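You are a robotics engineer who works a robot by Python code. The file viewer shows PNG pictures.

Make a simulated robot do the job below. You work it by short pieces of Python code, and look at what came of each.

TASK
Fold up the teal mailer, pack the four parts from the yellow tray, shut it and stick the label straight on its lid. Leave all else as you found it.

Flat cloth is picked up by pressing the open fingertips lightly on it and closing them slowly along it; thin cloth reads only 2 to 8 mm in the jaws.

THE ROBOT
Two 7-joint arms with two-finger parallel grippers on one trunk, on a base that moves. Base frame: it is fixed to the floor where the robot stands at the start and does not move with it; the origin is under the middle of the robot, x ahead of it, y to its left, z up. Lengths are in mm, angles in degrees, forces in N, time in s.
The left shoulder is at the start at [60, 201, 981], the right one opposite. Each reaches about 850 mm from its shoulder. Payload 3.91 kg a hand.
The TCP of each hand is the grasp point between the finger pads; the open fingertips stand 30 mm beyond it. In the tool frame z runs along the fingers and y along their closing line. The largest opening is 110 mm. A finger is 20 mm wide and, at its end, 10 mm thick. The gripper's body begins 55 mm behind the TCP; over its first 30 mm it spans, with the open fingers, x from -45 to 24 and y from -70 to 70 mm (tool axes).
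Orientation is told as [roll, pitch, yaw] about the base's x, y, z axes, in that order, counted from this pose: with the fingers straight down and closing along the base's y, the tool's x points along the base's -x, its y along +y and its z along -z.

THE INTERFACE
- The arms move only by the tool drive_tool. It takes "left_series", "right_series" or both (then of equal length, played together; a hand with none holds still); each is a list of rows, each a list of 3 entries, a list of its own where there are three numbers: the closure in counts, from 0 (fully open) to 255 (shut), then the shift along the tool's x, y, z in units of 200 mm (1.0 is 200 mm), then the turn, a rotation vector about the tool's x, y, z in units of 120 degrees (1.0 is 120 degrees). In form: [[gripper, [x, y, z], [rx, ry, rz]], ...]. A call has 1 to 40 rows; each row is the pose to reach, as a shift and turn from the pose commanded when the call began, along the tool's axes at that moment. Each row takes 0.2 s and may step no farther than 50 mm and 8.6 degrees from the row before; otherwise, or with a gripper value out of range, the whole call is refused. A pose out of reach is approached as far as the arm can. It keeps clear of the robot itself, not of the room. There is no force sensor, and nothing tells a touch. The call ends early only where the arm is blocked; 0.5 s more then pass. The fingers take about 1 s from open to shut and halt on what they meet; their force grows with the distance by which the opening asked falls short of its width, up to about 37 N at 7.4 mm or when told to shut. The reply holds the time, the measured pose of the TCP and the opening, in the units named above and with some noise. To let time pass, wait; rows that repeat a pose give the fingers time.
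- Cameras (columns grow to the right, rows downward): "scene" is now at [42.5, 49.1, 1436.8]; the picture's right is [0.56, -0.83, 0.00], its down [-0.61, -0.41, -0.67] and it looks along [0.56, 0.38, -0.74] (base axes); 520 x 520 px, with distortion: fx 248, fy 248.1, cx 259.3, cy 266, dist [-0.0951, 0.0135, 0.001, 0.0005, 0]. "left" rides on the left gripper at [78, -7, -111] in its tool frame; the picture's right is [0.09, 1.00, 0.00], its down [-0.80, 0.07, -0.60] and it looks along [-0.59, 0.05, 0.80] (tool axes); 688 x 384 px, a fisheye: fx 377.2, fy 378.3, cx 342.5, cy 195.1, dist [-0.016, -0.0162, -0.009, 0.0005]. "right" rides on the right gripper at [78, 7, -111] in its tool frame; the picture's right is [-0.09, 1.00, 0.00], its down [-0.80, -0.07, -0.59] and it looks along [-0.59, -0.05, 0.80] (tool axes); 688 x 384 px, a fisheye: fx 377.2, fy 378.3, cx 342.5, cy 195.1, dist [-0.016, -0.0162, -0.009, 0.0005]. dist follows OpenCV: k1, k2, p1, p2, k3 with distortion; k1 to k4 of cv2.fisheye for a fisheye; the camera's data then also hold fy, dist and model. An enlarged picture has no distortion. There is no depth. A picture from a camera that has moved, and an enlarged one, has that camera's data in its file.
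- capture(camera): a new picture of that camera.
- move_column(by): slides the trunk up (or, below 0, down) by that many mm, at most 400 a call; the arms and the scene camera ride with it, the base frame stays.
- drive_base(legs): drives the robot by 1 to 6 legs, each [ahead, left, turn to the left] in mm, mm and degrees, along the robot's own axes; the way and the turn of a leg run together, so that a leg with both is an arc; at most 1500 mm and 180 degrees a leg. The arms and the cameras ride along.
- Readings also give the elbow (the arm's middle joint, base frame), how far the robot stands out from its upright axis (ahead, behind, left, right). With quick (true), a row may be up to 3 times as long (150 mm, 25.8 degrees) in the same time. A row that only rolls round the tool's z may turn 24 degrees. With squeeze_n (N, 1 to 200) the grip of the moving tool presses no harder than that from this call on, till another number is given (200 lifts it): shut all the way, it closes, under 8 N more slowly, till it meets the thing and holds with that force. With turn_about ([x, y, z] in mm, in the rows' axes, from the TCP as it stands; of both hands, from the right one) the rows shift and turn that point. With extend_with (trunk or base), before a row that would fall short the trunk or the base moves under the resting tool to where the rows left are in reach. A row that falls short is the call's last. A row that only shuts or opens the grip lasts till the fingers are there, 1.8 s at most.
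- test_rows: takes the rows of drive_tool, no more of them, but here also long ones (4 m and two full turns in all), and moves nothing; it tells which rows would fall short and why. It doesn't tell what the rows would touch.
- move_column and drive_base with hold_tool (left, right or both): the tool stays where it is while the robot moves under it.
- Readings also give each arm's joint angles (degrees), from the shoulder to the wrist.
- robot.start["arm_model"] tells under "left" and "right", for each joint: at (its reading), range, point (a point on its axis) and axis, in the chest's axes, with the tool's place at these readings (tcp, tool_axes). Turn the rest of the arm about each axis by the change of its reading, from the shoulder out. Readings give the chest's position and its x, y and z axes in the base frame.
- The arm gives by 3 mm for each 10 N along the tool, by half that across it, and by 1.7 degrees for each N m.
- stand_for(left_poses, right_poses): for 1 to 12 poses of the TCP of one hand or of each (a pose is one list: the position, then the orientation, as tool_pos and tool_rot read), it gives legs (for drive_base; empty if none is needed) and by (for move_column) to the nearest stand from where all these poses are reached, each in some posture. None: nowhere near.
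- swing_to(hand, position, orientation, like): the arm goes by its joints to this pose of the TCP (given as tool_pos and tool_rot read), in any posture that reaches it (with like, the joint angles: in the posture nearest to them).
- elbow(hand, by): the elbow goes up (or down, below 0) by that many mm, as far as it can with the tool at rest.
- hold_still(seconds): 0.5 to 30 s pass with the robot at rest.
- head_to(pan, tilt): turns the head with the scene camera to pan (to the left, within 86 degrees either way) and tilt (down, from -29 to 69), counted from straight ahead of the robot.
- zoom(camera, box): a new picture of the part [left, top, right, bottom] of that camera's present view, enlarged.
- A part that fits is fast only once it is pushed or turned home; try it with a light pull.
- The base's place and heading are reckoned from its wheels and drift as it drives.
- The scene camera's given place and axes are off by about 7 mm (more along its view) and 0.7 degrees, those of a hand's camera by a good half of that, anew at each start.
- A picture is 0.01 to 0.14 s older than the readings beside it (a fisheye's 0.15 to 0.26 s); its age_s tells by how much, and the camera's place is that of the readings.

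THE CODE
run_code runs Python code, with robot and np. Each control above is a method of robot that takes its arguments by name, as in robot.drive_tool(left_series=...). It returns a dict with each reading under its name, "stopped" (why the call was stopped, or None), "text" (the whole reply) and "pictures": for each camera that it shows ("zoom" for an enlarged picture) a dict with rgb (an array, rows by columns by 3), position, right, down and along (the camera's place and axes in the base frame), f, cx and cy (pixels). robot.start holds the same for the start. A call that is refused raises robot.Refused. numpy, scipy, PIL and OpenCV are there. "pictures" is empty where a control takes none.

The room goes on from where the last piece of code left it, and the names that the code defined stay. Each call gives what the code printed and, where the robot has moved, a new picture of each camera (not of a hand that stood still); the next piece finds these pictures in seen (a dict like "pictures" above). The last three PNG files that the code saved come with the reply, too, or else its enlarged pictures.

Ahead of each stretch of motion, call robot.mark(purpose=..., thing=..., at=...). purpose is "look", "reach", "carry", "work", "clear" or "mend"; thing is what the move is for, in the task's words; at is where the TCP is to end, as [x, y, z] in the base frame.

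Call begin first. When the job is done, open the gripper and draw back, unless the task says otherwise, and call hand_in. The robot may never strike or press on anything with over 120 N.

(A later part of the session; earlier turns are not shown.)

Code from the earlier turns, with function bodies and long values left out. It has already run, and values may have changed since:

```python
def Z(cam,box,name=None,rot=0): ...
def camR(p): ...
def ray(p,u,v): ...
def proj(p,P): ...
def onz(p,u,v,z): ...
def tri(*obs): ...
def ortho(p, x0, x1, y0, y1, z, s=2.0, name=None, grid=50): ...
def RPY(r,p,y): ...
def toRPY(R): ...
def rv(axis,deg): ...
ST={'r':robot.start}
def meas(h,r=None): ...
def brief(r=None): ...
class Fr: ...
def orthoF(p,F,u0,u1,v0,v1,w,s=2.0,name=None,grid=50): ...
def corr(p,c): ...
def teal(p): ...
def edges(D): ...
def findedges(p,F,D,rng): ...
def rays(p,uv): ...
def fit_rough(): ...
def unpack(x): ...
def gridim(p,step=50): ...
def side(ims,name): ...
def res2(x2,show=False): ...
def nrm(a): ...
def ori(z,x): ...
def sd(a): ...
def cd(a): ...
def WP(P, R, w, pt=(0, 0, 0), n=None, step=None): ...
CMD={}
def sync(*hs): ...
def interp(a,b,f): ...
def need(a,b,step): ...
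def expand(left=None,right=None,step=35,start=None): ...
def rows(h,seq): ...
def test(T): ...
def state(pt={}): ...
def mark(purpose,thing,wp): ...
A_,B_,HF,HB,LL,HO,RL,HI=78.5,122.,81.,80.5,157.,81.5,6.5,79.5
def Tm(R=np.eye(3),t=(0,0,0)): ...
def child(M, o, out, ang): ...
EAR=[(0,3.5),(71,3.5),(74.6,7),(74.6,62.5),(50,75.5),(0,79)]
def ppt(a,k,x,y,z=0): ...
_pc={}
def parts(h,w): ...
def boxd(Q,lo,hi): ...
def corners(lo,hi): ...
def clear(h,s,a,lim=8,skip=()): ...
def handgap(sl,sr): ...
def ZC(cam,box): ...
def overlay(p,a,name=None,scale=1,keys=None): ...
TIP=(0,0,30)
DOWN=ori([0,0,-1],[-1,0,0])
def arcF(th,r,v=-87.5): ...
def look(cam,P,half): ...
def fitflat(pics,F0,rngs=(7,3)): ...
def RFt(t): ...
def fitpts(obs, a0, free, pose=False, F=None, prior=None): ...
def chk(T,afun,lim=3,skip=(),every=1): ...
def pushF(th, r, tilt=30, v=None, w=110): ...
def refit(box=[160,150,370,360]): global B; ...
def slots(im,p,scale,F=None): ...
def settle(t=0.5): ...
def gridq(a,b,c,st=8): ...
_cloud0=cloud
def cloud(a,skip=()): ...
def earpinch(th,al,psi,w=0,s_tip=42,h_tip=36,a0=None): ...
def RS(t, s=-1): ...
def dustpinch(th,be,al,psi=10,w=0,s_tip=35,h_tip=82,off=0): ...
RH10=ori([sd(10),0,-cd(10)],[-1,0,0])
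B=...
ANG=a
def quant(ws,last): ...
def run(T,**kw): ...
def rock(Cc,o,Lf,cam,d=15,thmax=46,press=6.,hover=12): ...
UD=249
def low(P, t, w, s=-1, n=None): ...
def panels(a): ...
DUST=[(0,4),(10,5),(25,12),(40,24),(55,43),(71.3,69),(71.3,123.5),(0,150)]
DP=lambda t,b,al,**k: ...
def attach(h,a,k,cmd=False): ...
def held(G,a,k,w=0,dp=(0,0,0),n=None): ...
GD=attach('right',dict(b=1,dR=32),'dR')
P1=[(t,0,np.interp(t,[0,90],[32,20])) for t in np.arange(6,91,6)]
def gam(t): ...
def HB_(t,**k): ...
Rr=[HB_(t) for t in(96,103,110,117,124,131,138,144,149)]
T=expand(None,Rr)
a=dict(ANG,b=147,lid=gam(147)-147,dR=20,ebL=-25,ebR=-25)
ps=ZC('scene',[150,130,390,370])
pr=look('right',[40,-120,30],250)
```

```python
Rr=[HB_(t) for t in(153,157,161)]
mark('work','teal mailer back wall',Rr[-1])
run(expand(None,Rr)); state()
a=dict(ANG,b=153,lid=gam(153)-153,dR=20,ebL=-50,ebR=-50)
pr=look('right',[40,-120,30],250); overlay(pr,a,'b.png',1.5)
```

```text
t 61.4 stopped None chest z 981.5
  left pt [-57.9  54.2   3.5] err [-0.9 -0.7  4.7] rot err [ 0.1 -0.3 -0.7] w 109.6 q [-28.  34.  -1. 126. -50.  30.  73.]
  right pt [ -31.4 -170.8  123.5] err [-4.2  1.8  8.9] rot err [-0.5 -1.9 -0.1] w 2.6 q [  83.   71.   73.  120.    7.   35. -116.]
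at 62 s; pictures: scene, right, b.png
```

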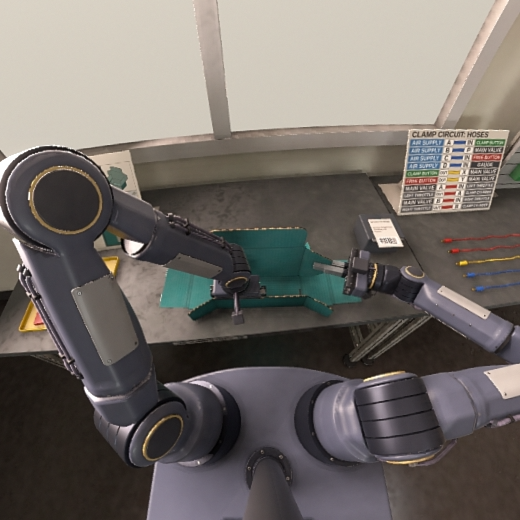

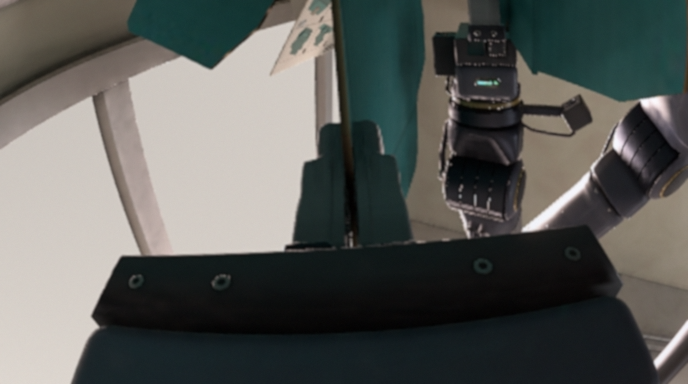

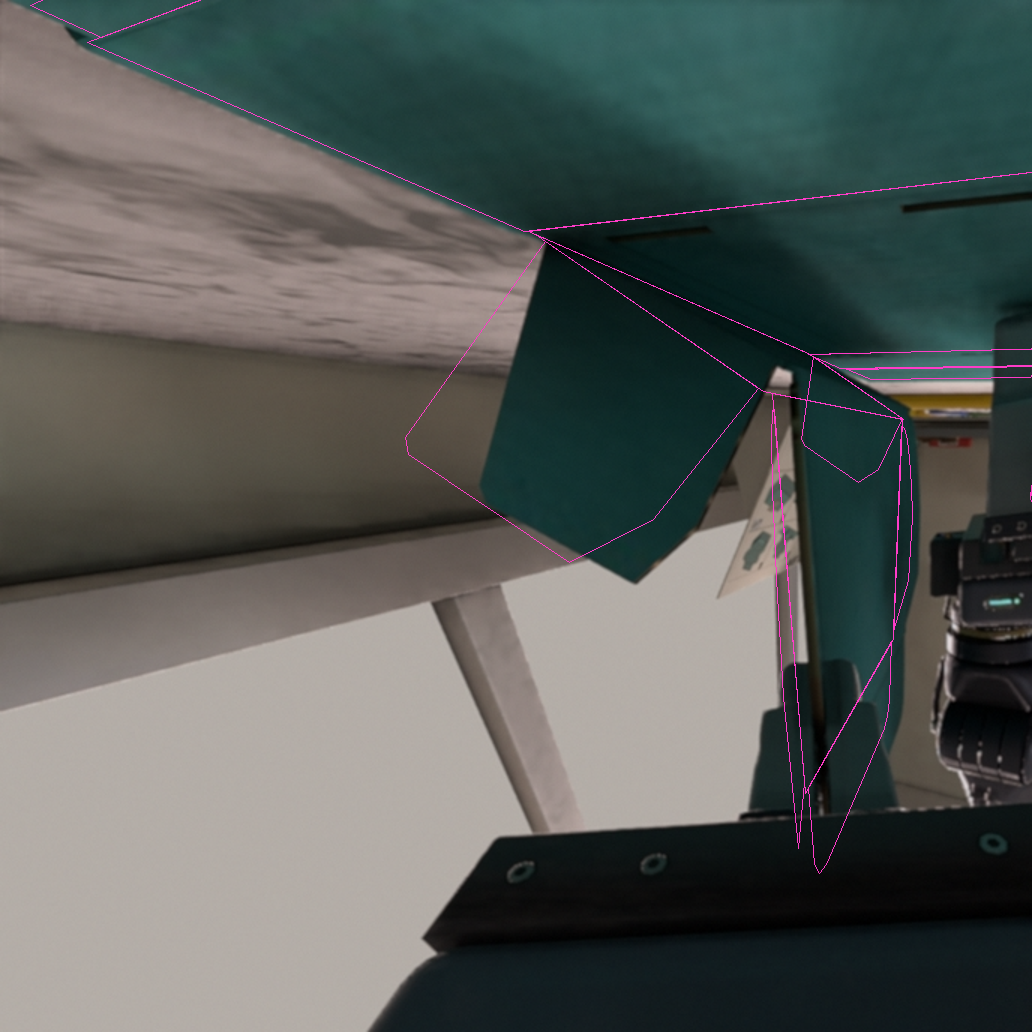

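```python
P2=[(152,-58),(138,-48),(122,-40),(106,-33),(92,-28),(83,-25)]
Rr=[held(GD,dict(b=t,lid=b,dR=18),'dR') for t,b in P2]
e=Rr[-1]
Rr+=[dict(e,w=36,n=2),dict(e,p=e['p']-e['R'][:,2]*48+np.array([0,0,8]),w=36,n=2)]
T=expand(None,Rr); test(T)
print([clear('right',s,dict(ANG,b=83,lid=-25,dR=14,ebR=-30),25,skip=('dR',)) for s in Rr[-3:]])
mark('clear','teal mailer back wall',Rr[-1])
run(T); settle(); state(); 
a=dict(ANG,b=82,lid=-28,dR=12,ebL=-30,ebR=-30)
ps=ZC('scene',[150,130,390,370]); overlay(ps,a,'a.png',2)
pr=look('right',[90,-120,60],250); overlay(pr,a,'b.png',1.5)
```

```text
test: 12 rows; every row is in reach
[[], [], []]
t 66.6 stopped None chest z 981.3
  left pt [-57.6  54.3   3.4] err [-0.4 -0.7  4.7] rot err [-0.   0.1 -0.4] w 109.6 q [-28.  34.  -1. 126. -50.  30.  73.]
  right pt [ 109.4 -217.3  186. ] err [1.4 1.7 0.3] rot err [-0.3  0.1 -0.2] w 36.3 q [ 55.  53.  59.  85.  17.  59. -70.]
at 67 s; pictures: scene, right, a.png, b.png
```

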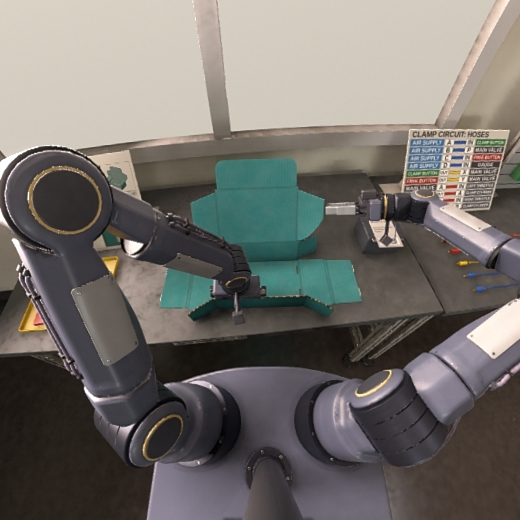

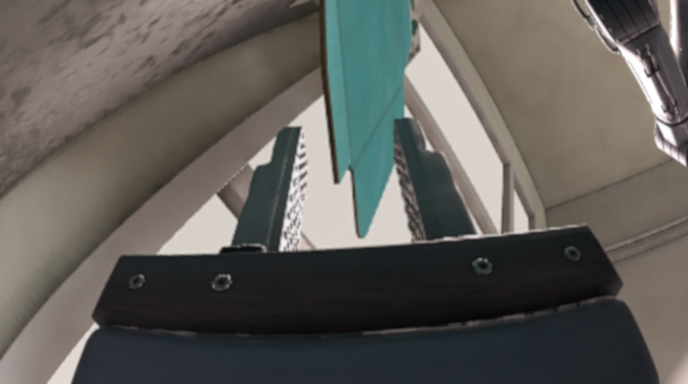

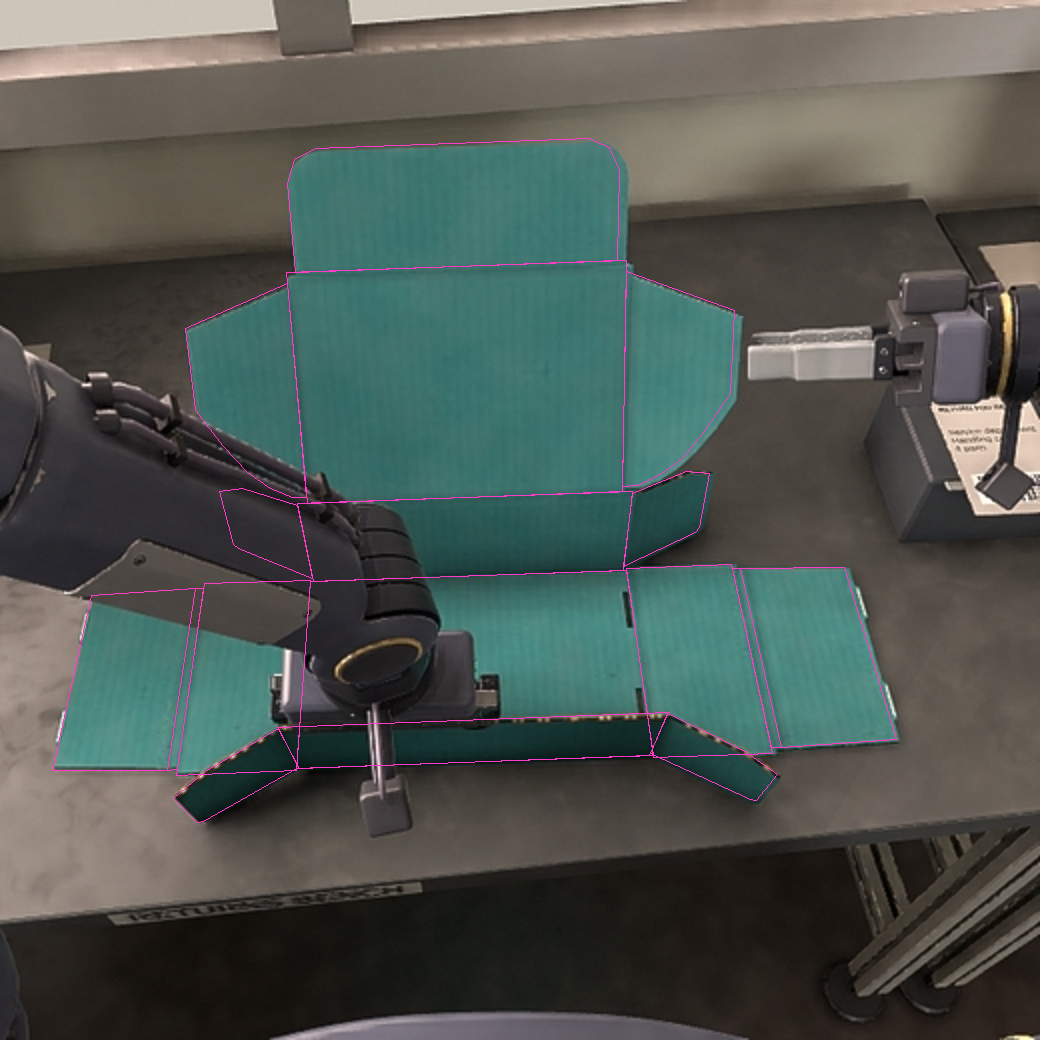

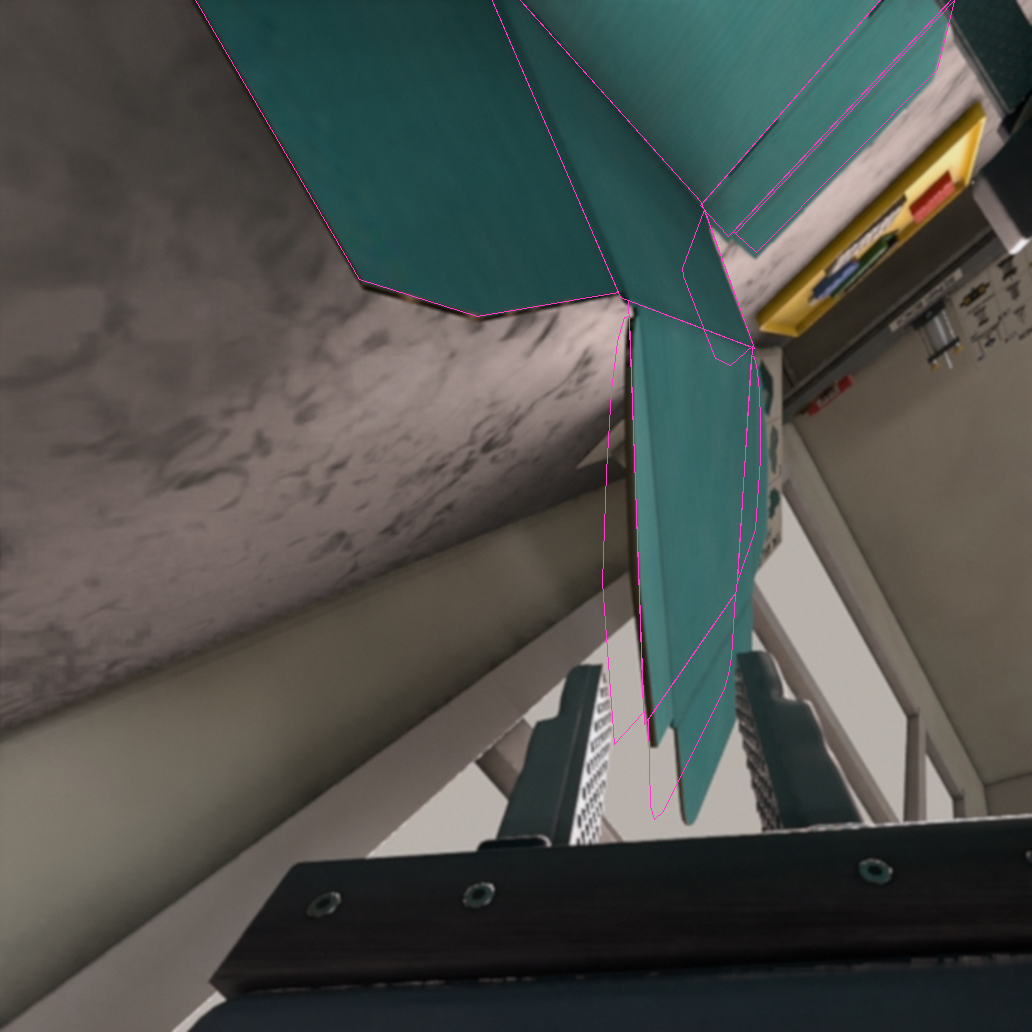

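```python
a,_=fitpts([(pr,(622/1.5,296/1.5),'b',(HB,-119.7,0)),(pr,(361/1.5,285/1.5),'ebR',(74.6,62.5,0)),(pr,(654/1.5,745/1.5),'dR',(71.3,123.5,0)),(ps,(633/2,265/2),'lid',(LL,-112.5,0)),(ps,(289/2,277/2),'lid',(LL,112.5,0)),(ps,(742/2,317/2),'dR',(71.3,123.5,0)),(ps,(186/2,331/2),'dL',(71.3,-123.5,0))],a,['b','lid','ebR','dR'])
ANG=a
def fgap(s,h,a,k):
    p=B.l(s['p']);R=B.R.T@s['R'];q=(_cloud0(a)[k]-p)@R
    return min(boxd(q,lo,hi).min() for n,(lo,hi) in parts(h,s['w']).items() if n[0] in'fF')-1.2
def touch(h,a,k,x,y,R,w=0,pt=TIP):
    # fingertip on the outer face of panel k at (x,y)
    M=panels(a)[k][0]; P=(M@[x,y,0,1])[:3]; n=-M[:3,2]
    if 'e'==k[0]: n=nrm([n[0],n[1],0])
    d=45.
    for _ in range(25):
        g=fgap(WP(P+n*d,R,w,pt),h,a,k); d-=g*0.9
        if abs(g)<0.1: break
    return WP(P+n*d,R,w,pt)
def RT(t,lean=0,s=-1,cam=(-1,0,0)): return ori([np.tan(np.radians(lean)),-s*np.tan(np.radians(t)),-1],cam)
def earsweep(h,k,als,a0,s_=58):
    s=-1 if h=='right' else 1; back=k[1]=='b'; sy=(-s if back else s); out=[]
    for al in als:
        if back: R=RT(np.interp(al,[-35,20,80,165],[50,38,18,15]),np.interp(al,[-35,20,100,165],[0,5,10,12]),s)
        else: R=RT(np.interp(al,[-35,165],[10,15]),0,s)
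        a=dict(a0); a[k]=al
        hh=np.interp(al,[-35,40,90,165],[34,26,22,28])
        out.append(touch(h,a,k,s_,sy*hh,R))
    return out
ALS=[-36,-20,-2,16,34,52,70,88,106,124,140,153,163]
SW=earsweep('right','ebR',ALS,ANG)
HLD=WP([-5,75,-3],DOWN,50,TIP)
for al,s in zip(ALS,SW):
    print(al,B.l(s['p']+s['R']@np.array(TIP)),[c for c in clear('right',s,dict(ANG,ebR=al),12) if not(c[0][0] in 'fF' and c[1]=='ebR')],handgap(HLD,s)[0])
```

```text
{'b': 82.6, 'lid': -20.8, 'ebR': -31.5, 'dR': 10.0} pose  res [ 0.2 -0.2 -0.1 -0.   0.1 -0.3 -1.3 -1.  -5.4 -0.5 -1.  -0.4 -5.2  1.3]
-36 [ 142.3 -147.9   30.7] [('rail', 'dR', 7.8), ('body', 'dR', 6.1)] 187.4
-20 [ 124.7 -166.    31. ] [('rail', 'dR', 8.1), ('body', 'dR', 11.3)] 194.6
-2 [ 102.9 -177.    31.4] [('rail', 'dR', 10.7)] 196.8
16 [  81.4 -179.8   31.8] [('rail', 'dR', 9.8), ('body', 'dR', 10.4)] 194.2
34 [  62.  -176.1   32. ] [] 179.8
52 [  45.2 -166.8   32.1] [] 159.3
70 [  31.9 -151.8   31.9] [] 133.6
88 [  24.3 -133.    30.9] [] 108.5
106 [  23.  -115.1   31.7] [] 89.3
124 [ 26.8 -98.1  32.1] [] 71.2
140 [ 34.8 -83.8  32. ] [] 55.9
153 [ 44.6 -73.8  31.6] [] 45.4
163 [ 53.3 -67.9  31.2] [] 38.5
at 67 s; pictures: none, as the robot has not moved
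```

```python
sync('right'); refit([150,160,370,380]); ANG['lid']=-23
SW=earsweep('right','ebR',ALS,ANG)
R50=RT(50)
Rr=[WP([135,-215,140],RT(70,0,cam=(-1,0,-0.6)),20,TIP),WP([152,-205,68],RT(52),0,TIP),WP([150,-160,36],R50,0,TIP)]
L=[WP([-55,56,16],RH10,100,TIP),WP([-5,75,16],DOWN,50,TIP),WP([-5,75,-3],DOWN,50,TIP,n=2)]
T=expand(L,Rr); chk({'right':T['right']},ANG,9); chk({'left':T['left']},ANG,2,skip=('base',))
test(expand(L,Rr+SW))
```

```text
blank [518.2 460.6 780.7] 5.679294450007692 61 0.13
left 0 [('f+', 'table', 1.4), ('f+', 'oL', 1.4), ('f-', 'table', 1.4), ('rail', 'f', 0.4)]
left 10 [('f+', 'table', -3.0), ('f-', 'table', -3.0)]
test: 24 rows; every row is in reach
at 67 s; pictures: scene, 251_zoom.png
```

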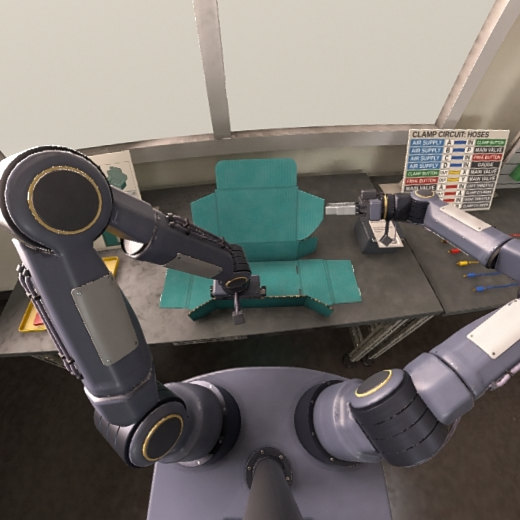

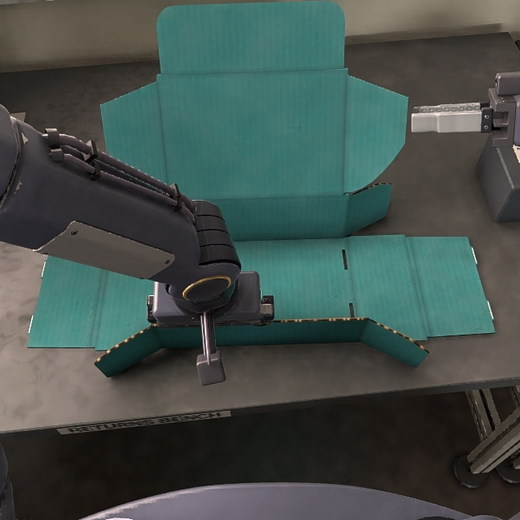

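```python
mark('reach','teal mailer right back ear',Rr[-1])
run(T)
mark('work','teal mailer right back ear',SW[-1])
run(expand(None,SW)); state()
a=dict(ANG,ebR=160)
ps=look('scene',[20,-40,30],75); overlay(ps,a,'a.png',2)
pr=look('right',[60,-90,30],200); overlay(pr,a,'b.png',1.5)
pl=look('left',[60,-90,30],130); overlay(pl,a,'c.png',1.5)
```

```text
t 72.9 stopped None chest z 981.8
  left pt [-4.7 75.4  2.7] err [0.3 0.4 5.7] rot err [-0.  -0.1 -0.5] w 50.0 q [-13.  39.   7. 110. -35.  44.  48.]
  right pt [ 53.7 -67.4  31. ] err [ 0.5  0.6 -0.2] rot err [-0.1  0.   0. ] w 0.0 q [-14.  37.   2. 106. -19.  28.  30.]
at 73 s; pictures: scene, right, left, a.png, b.png, c.png
```

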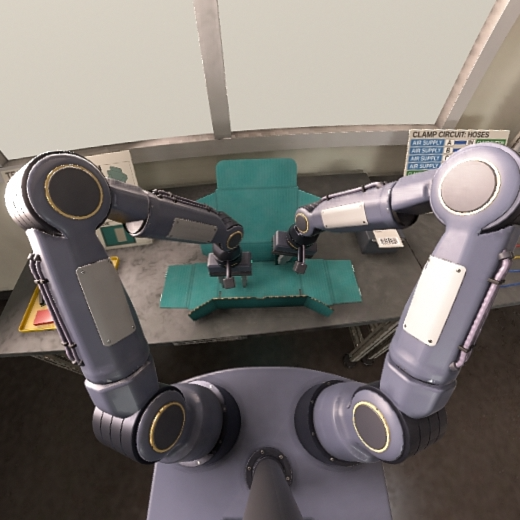

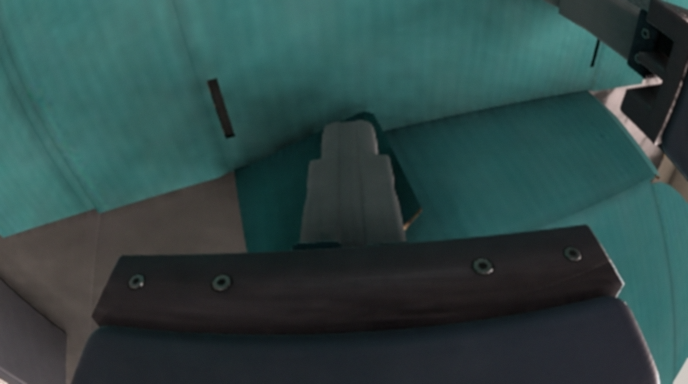

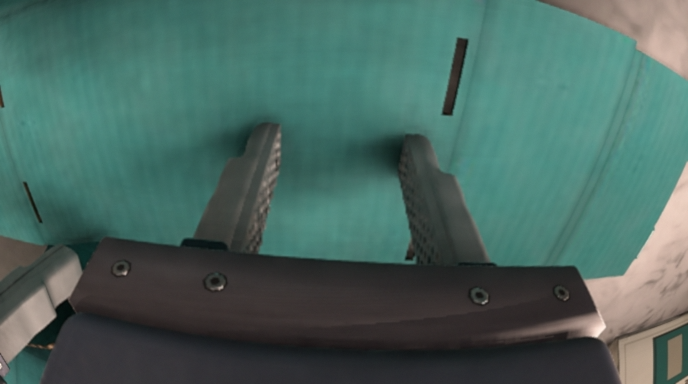

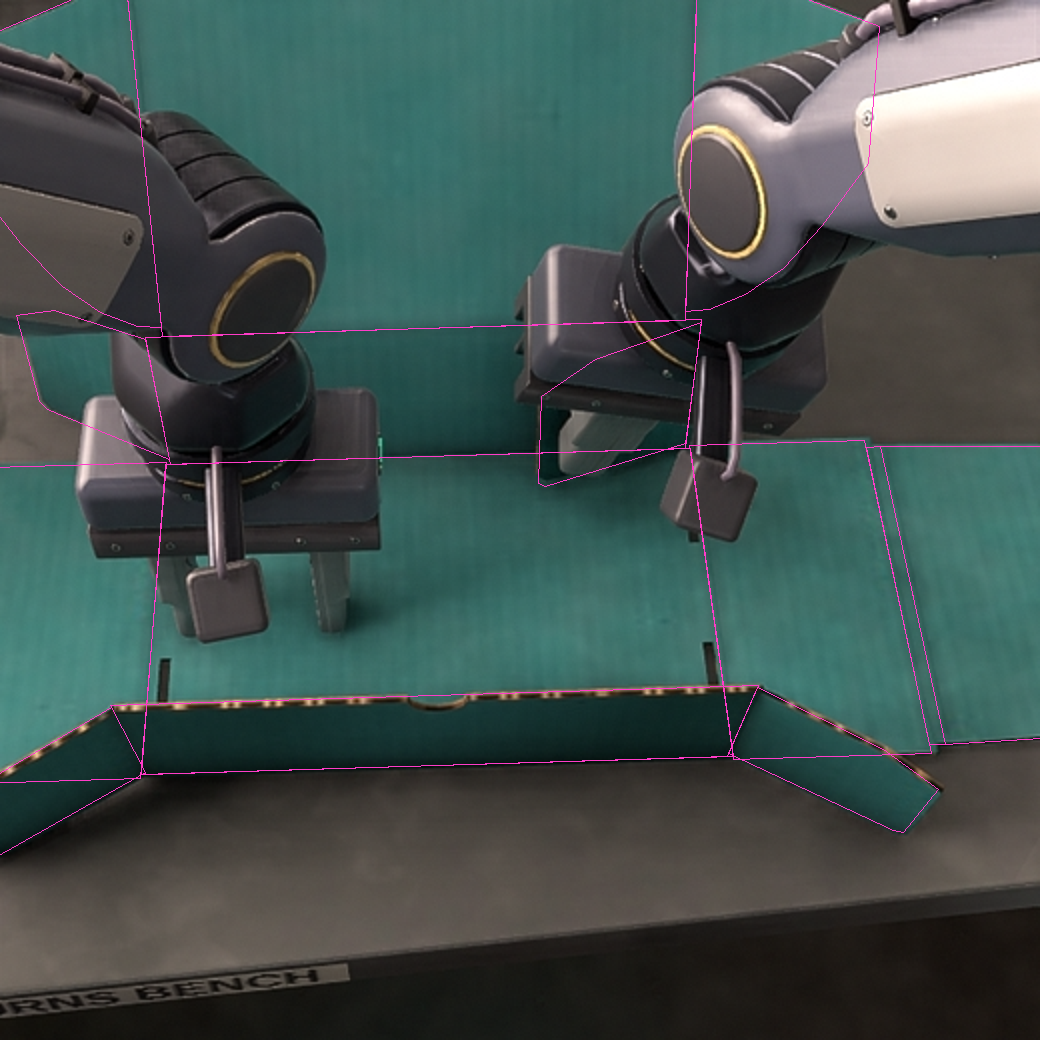

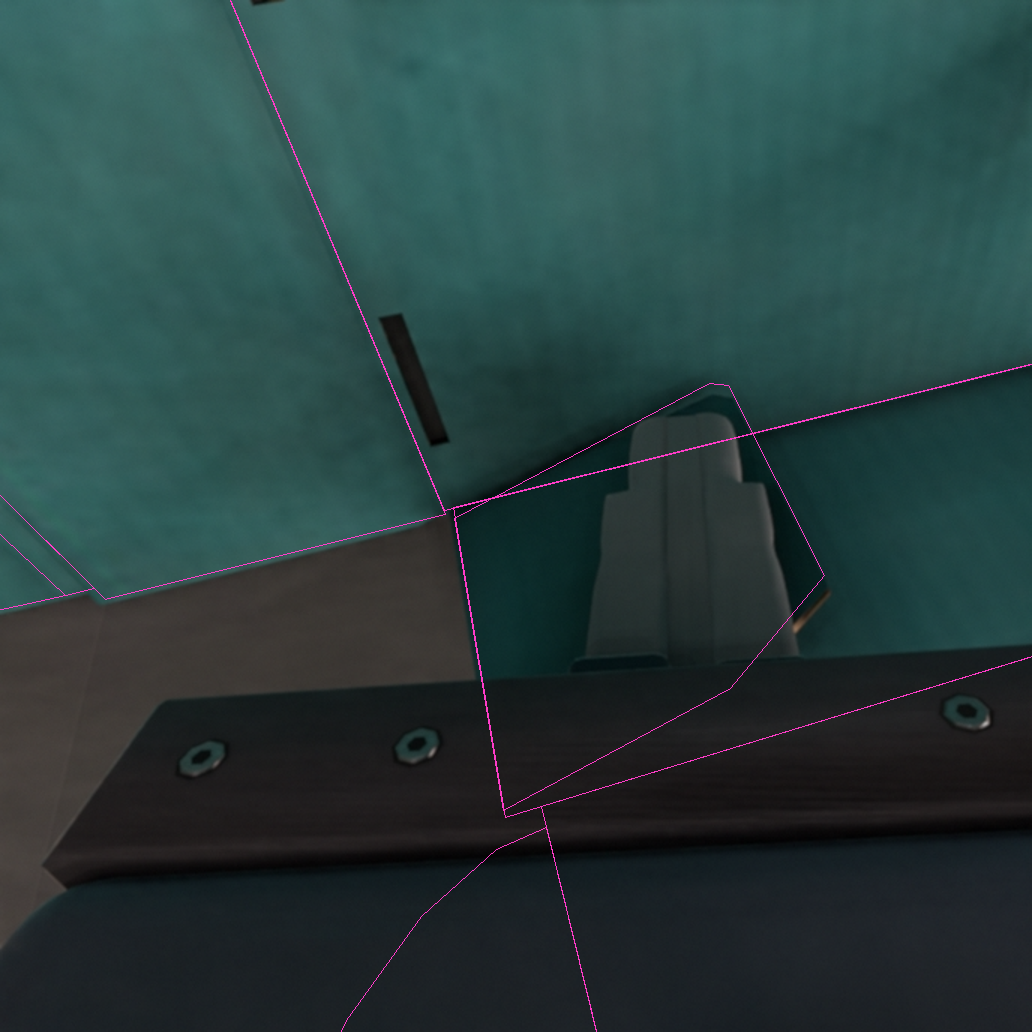

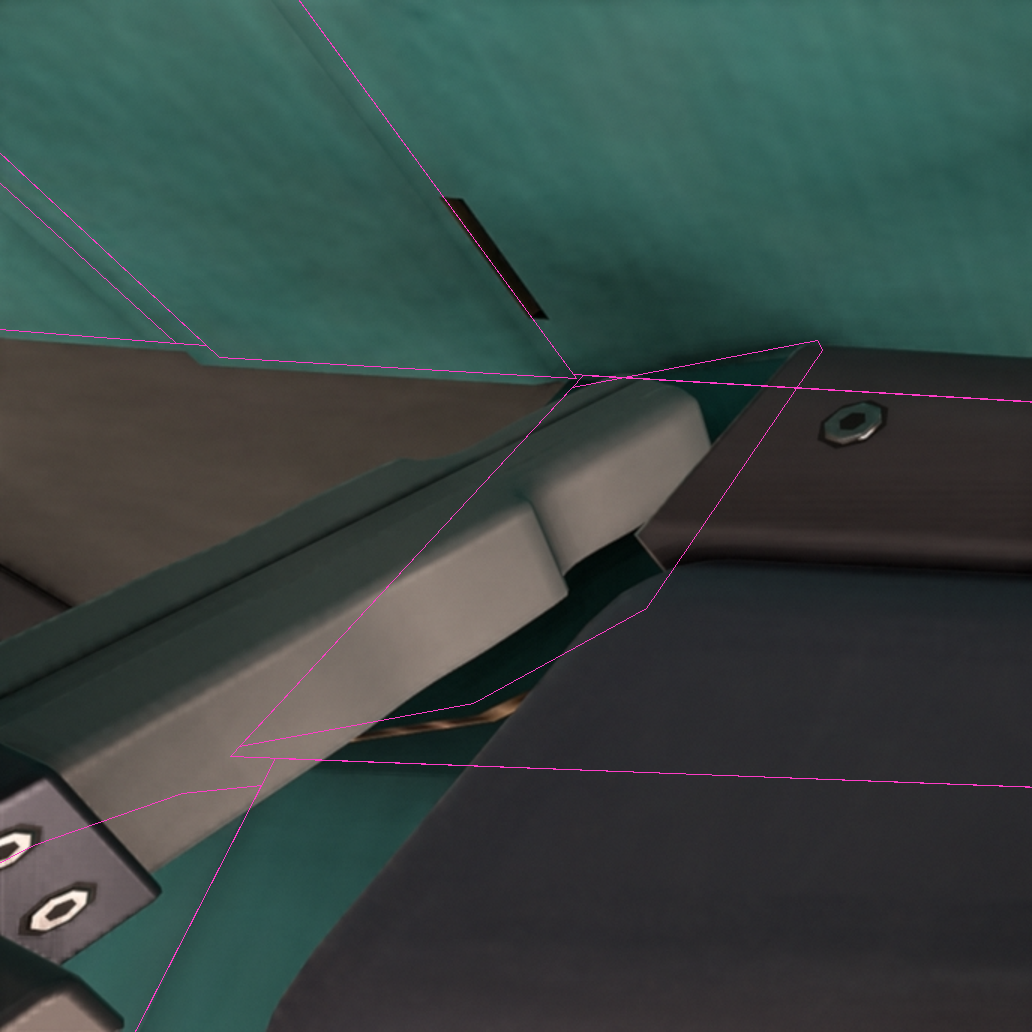

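```python
SF_=earsweep('right','efR',ALS,ANG)
for al,s in zip(ALS,SF_):
    print(al,B.l(s['p']+s['R']@np.array(TIP)),[c for c in clear('right',s,dict(ANG,efR=al,ebR=80),12) if not(c[0][0] in 'fF' and c[1]=='efR')],handgap(CMD['left'],s)[0])
Rr=[SW[10],SW[8],SW[6],WP([0,-180,36],RT(16,6),0,TIP),WP([-60,-212,38],RT(14,2),0,TIP),WP([-118,-212,38],RT(12),0,TIP),WP([-146,-186,36],RT(10),0,TIP),WP([-146,-156,34],RT(10),0,TIP)]
T=expand(None,Rr,step=40); chk({'right':T['right'][4:]},dict(ANG,ebR=75),6); test(expand(None,Rr+SF_))
```

```text
-36 [-137.2 -151.5   31. ] [] 131.4
-20 [-122.9 -166.6   31.1] [] 139.9
-2 [-101.6 -177.1   31.4] [] 145.1
16 [ -84.  -180.6   31.7] [] 147.3
34 [ -64.8 -178.1   31.8] [] 145.2
52 [ -46.2 -168.3   31.8] [] 135.6
70 [ -31.9 -152.2   31.5] [] 120.3
88 [ -24.1 -133.    30.5] [] 101.9
106 [ -22.5 -116.2   31.3] [] 85.8
124 [-25.8 -99.2  31.8] [] 69.6
140 [-34.3 -84.   31.8] [] 55.1
153 [-44.  -74.   31.5] [] 45.6
163 [-52.5 -68.1  31.1] [] 40.2
test: 26 rows; every row is in reach
at 73 s; pictures: scene
```

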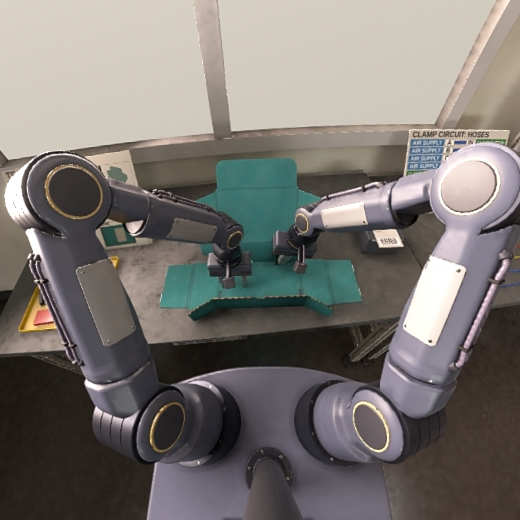

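```python
mark('reach','teal mailer right front ear',Rr[-1])
run(T); state()
a=dict(ANG,ebR=80)
ps=look('scene',[30,-120,40],50); overlay(ps,a,'a.png',2)
pl=look('left',[40,-120,30],130); overlay(pl,a,'c.png',1.5)
```

```text
t 76.3 stopped None chest z 981.8
  left pt [-4.7 75.4  2.7] err [0.3 0.4 5.7] rot err [-0.  -0.1 -0.5] w 50.0 q [-13.  39.   7. 110. -35.  44.  48.]
  right pt [-144.4 -154.4   32.6] err [ 1.4  1.5 -1.4] rot err [ 0.1 -0.3 -0.2] w 0.0 q [ -2.  14.   8. 138. -23.  32.  29.]
at 76 s; pictures: scene, right, a.png, c.png
```

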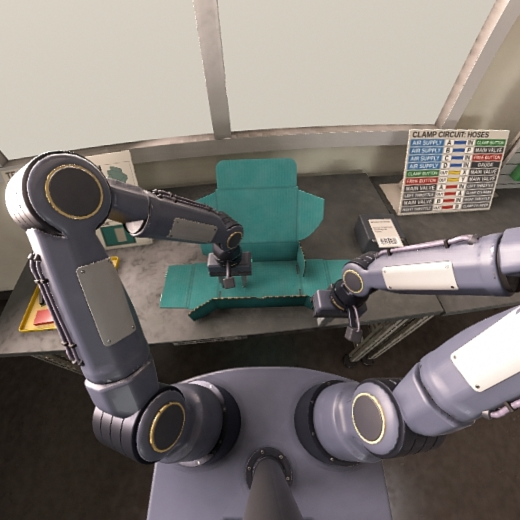

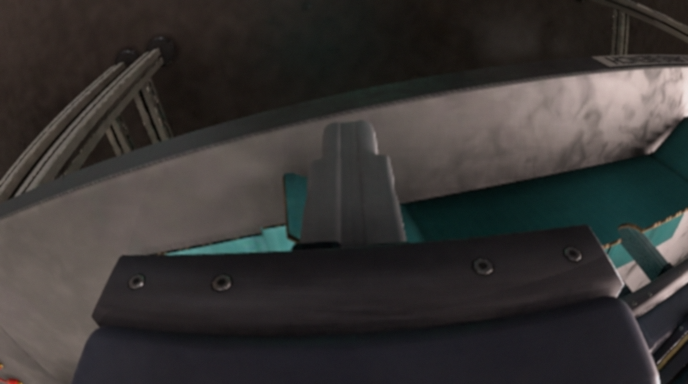

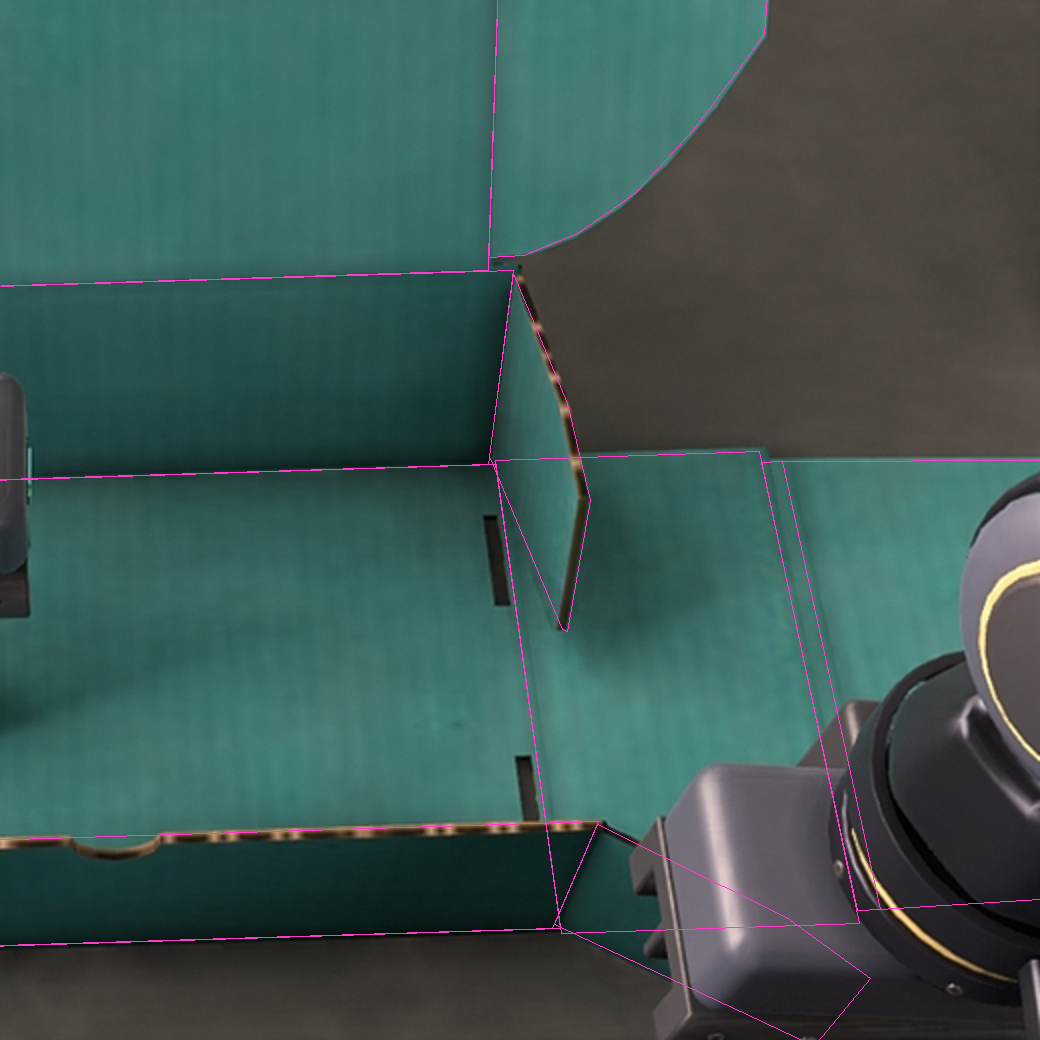

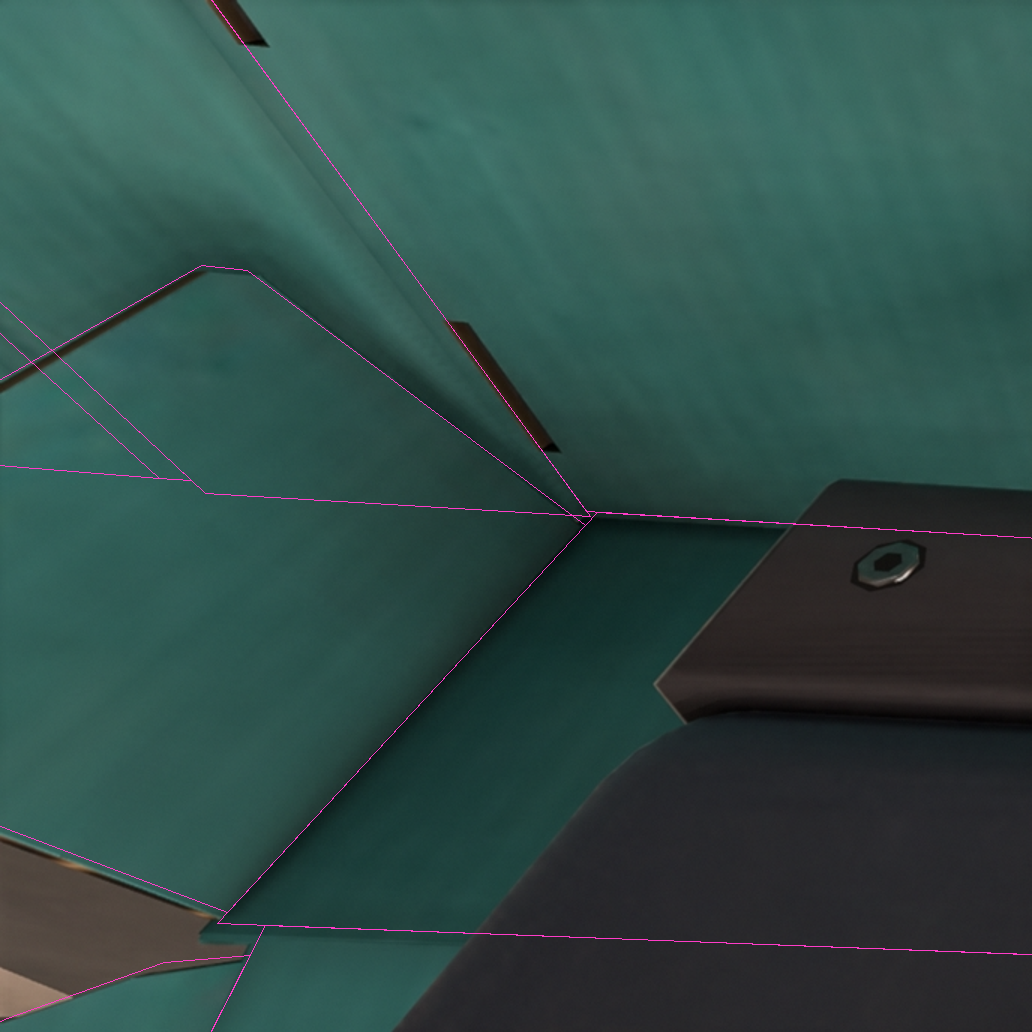

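```python
ANG['ebR']=82
def rock(Cc,o,Lf,cam,d=14,thmax=44,press=7.5,hover=12,ths=(3,8,15,23,31,38)):
    Cc=np.array(Cc,float);o=nrm(o);up=np.array([0,0,1.]);Cf=Cc-o*(d+8)+up*2.9
    def pose(Cn,dz,wcmd,n=None):
        e=nrm(Cn-Cf); w=np.linalg.norm(Cn-Cf)-8; z=-nrm(up-e*(up@e)); R=ori(z,cam)
        return WP(Cn-e*w/2+up*dz,R,wcmd,TIP,n=n)
    C0=Cc+o*(Lf+2.2); w0=Lf+d+2.2
    down=[pose(C0,hover,w0),pose(C0,-6,w0,n=3)]
    C1=Cc+o*Lf
    lift=[pose(C1,-7,w0-8,n=1),pose(C1,-7,w0-8,n=2)]+[pose(Cc+o*Lf*cd(t)+up*(Lf*sd(t)),-press,w0-8 if t<20 else w0-15) for t in tuple(ths)+(thmax,)]
    return down,lift
down,lift=rock([0,-203.7,0],[0,-1,0],86,[-1,0,0])
print(clear('right',lift[-1],dict(ANG,efR=82,rR=22,iR=22),8), handgap(CMD['left'],lift[-1]))
Rr=[SF_[10],SF_[8],SF_[6],WP([-20,-195,34],RT(10),30,TIP),dict(down[0],n=3)]
T=expand(None,Rr); chk({'right':T['right'][4:]},dict(ANG,efR=82),6); test(expand(None,SF_+Rr+down+lift))
mark('work','teal mailer right front ear',SF_[-1])
run(expand(None,SF_))
mark('reach','teal mailer right side wall',Rr[-1])
run(T); settle(); state()
a=dict(ANG,efR=82)
ps=look('scene',[0,-170,20],55); overlay(ps,a,'a.png',2)
pr=look('right',[0,-240,0],200); overlay(pr,a,'b.png',1.5)
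```

```text
[('f+', 'table', -4.0), ('f+', 'oR', -4.1), ('f-', 'iR', -5.9), ('F+', 'efR', -0.6), ('F+', 'ebR', -0.2), ('rail', 'efR', -9.5), ('rail', 'ebR', -9.8), ('body', 'efR', 3.0), ('body', 'ebR', -2.7)] (58.5, 'wrist', 'wrist')
right 0 [('f+', 'efR', 2.8), ('f-', 'efR', -5.4), ('F+', 'efR', -1.9), ('F-', 'efR', -6.4)]
right 1 [('f+', 'efR', -4.1), ('f-', 'efR', 4.1), ('F+', 'efR', -3.3)]
test: 36 rows; every row is in reach
Traceback (most recent call last):
  File "code62", line 20, in <module>
    run(T); settle(); state()
    ~~~^^^
  File "code46", line 17, in run
    r=robot.drive_tool(**{h+'_series':rows(h,s[i:i+m]) for h,s in T.items()},**kw); ST['r']=r
Refused: row 1 steps farther than a row can; nothing moved
at 79 s; pictures: scene, right
```

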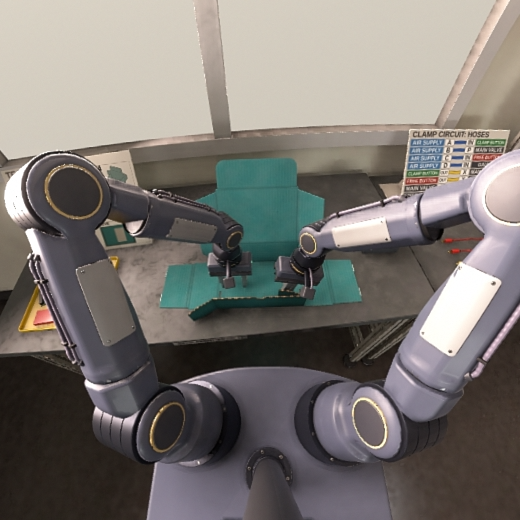

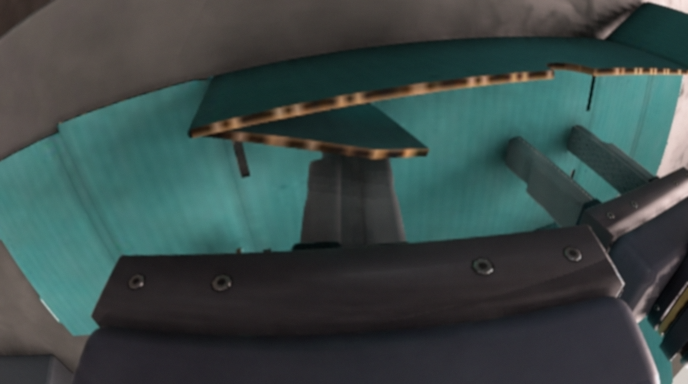

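```python
def rock(Cc,o,Lf,cam,d=14,press=7.5,hover=12,ths=(3,8,15,22,28),ths2=(34,41,48,54)):
    Cc=np.array(Cc,float);o=nrm(o);up=np.array([0,0,1.]);Cf=Cc-o*(d+8)+up*2.9
    def pose(Cn,dz,wcmd,n=None):
        e=nrm(Cn-Cf); w=np.linalg.norm(Cn-Cf)-8; z=-nrm(up-e*(up@e)); R=ori(z,cam)
        return WP(Cn-e*w/2+up*dz,R,wcmd,TIP,n=n),R,e,w
    C0=Cc+o*(Lf+2.2); w0=Lf+d+2.2
    down=[pose(C0,hover,w0)[0],pose(C0,-6,w0,n=3)[0]]
    C1=Cc+o*Lf; arc=lambda t,r=Lf:Cc+o*r*cd(t)+up*(r*sd(t))
    lift=[pose(C1,-7,w0-9,n=1)[0],pose(C1,-7,w0-9,n=2)[0]]+[pose(arc(t),-press,w0-9)[0] for t in ths]
    _,R,e,w=pose(arc(ths[-1]),0,0)
    lift+=[WP(arc(t,Lf-4.5)-e*(w0-9)/2-up*(2 if i==0 else 0),R,w0-9,TIP) for i,t in enumerate(ths2)]
    return down,lift
down,lift=rock([0,-203.7,0],[0,-1,0],86,[-1,0,0])
for s in lift[-6:]: print([c for c in clear('right',s,dict(ANG,efR=82),6) if c[1] not in('table','oR')], handgap(CMD['left'],s))
Rr=[SF_[10],SF_[8],SF_[6],WP([-20,-195,34],RT(10),30,TIP),dict(down[0],n=3)]
T=expand(None,Rr); test(expand(None,Rr+down+lift))
mark('reach','teal mailer right side wall',Rr[-1])
run(T); settle(); state()
a=dict(ANG,efR=82)
ps=look('scene',[0,-170,20],55); overlay(ps,a,'a.png',2)
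pr=look('right',[0,-240,0],200); overlay(pr,a,'b.png',1.5)
```

```text
[] (143.2, 'wrist', 'wrist')
[] (119.4, 'wrist', 'wrist')
[] (112.2, 'wrist', 'wrist')
[] (106.1, 'wrist', 'wrist')
[('F+', 'efR', 6.0), ('F+', 'ebR', 5.9)] (99.7, 'wrist', 'wrist')
[('F+', 'efR', 2.0), ('F+', 'ebR', 2.1)] (94.0, 'wrist', 'wrist')
test: 25 rows; every row is in reach
t 82.1 stopped None chest z 981.2
  left pt [-4.7 75.5  2.7] err [0.3 0.4 5.7] rot err [ 0.1 -0.1 -0.5] w 50.0 q [-13.  39.   7. 110. -35.  44.  48.]
  right pt [   1.4 -240.7   13. ] err [ 1.1  0.1 -0.3] rot err [ 0.1 -0.4 -0.2] w 102.5 q [  5.  30.   4. 110. -31.  44.  20.]
at 82 s; pictures: scene, right, a.png, b.png
```

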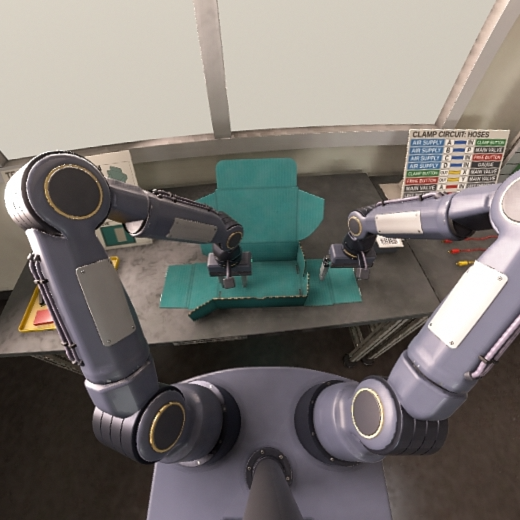

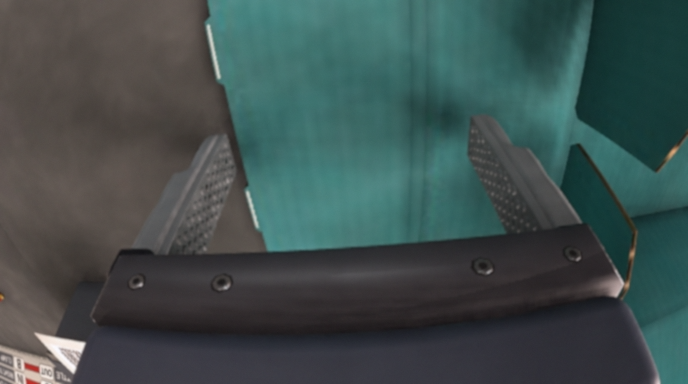

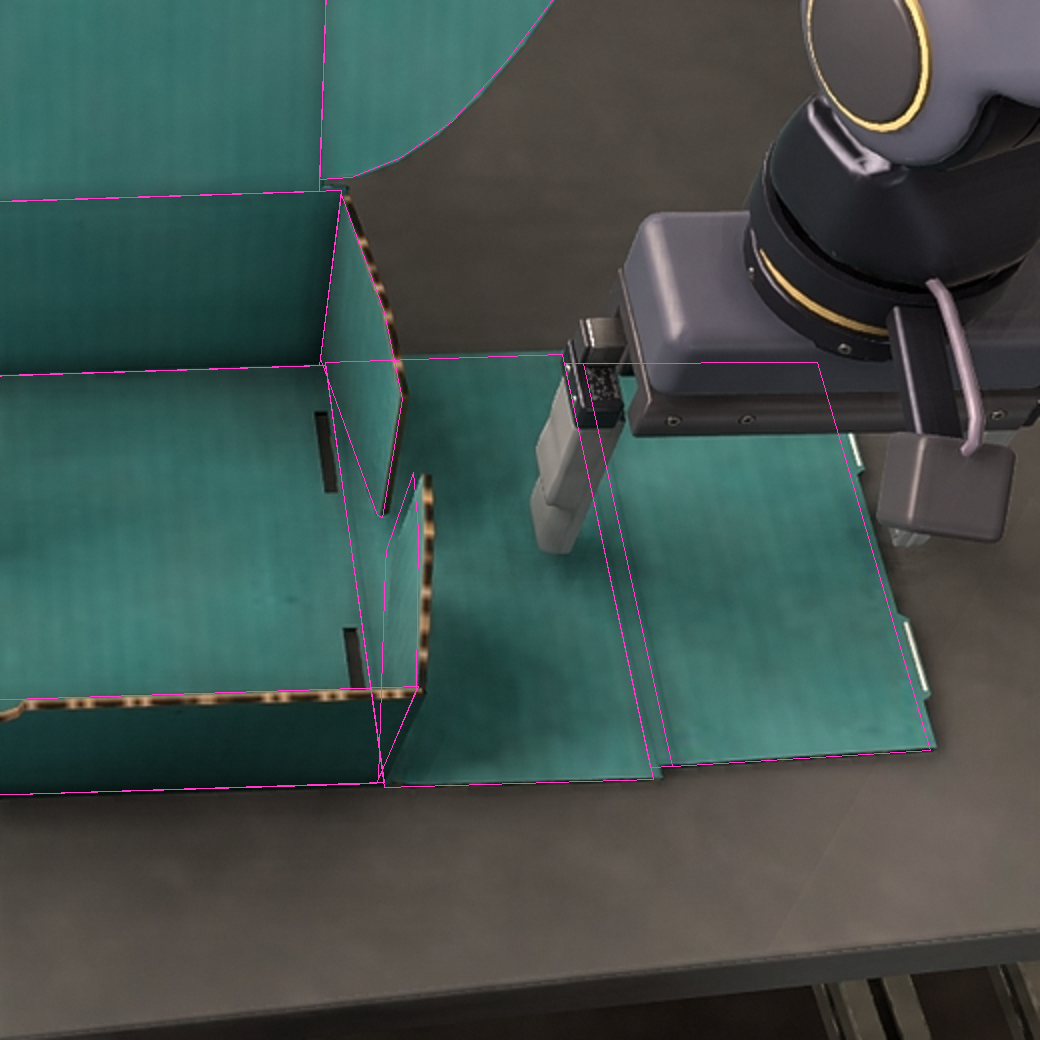

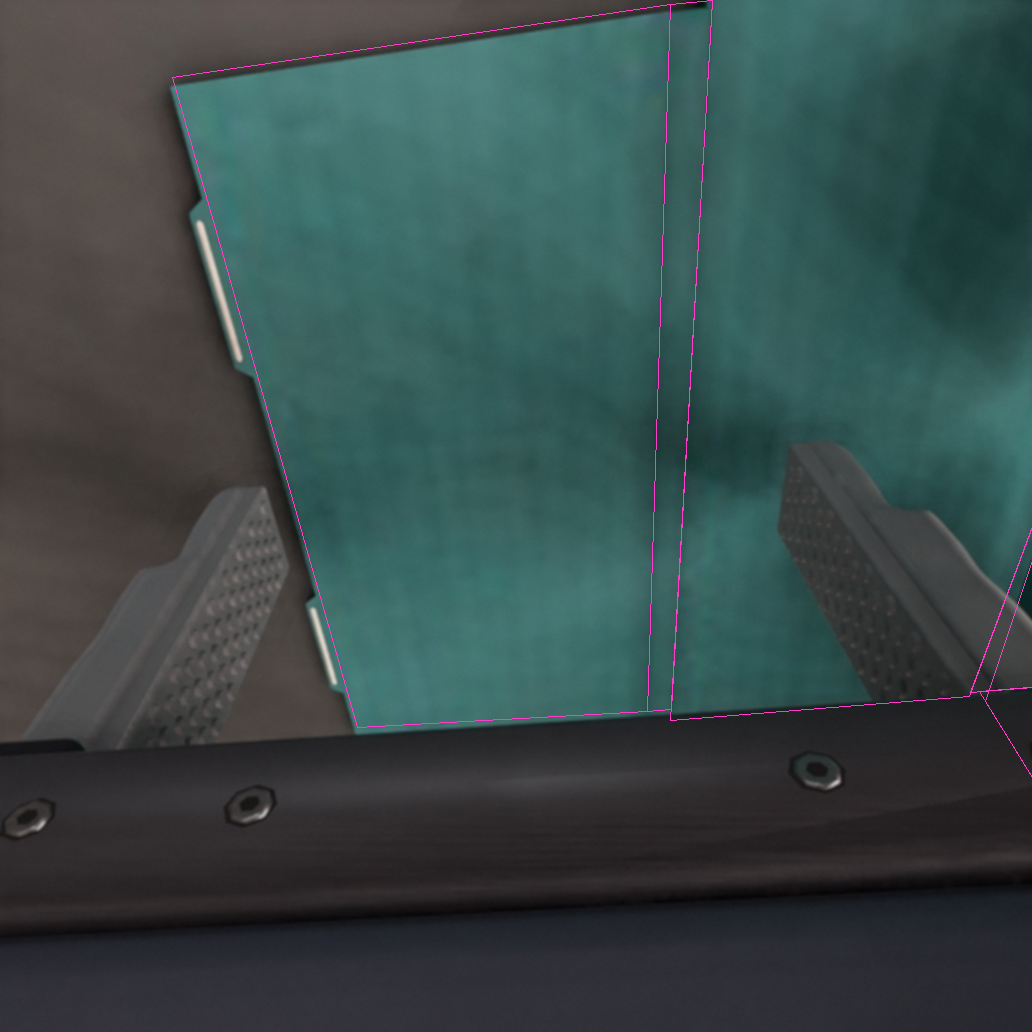

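```python
ANG['efR']=80
mark('work','teal mailer right side wall',lift[-1])
run(expand(None,down[1:]+lift),squeeze_n=12); state()
a=dict(ANG,rR=27,iR=27)
ps=look('scene',[0,-200,20],55); overlay(ps,a,'a.png',2)
pr=look('right',[0,-240,40],200); overlay(pr,a,'b.png',1.5)
```

```text
t 85.4 stopped None chest z 981.2
  left pt [-4.4 75.9  2.7] err [0.5 0.8 5.7] rot err [ 0.1 -0.2 -0.5] w 50.0 q [-13.  39.   7. 110. -35.  44.  48.]
  right pt [   1.6 -210.1   50. ] err [ 1.5 -1.7  0.6] rot err [-0.7 -0.1 -0.1] w 93.6 q [-21.  35.  -5. 107. -44.  60.  45.]
at 85 s; pictures: scene, right, a.png, b.png
```

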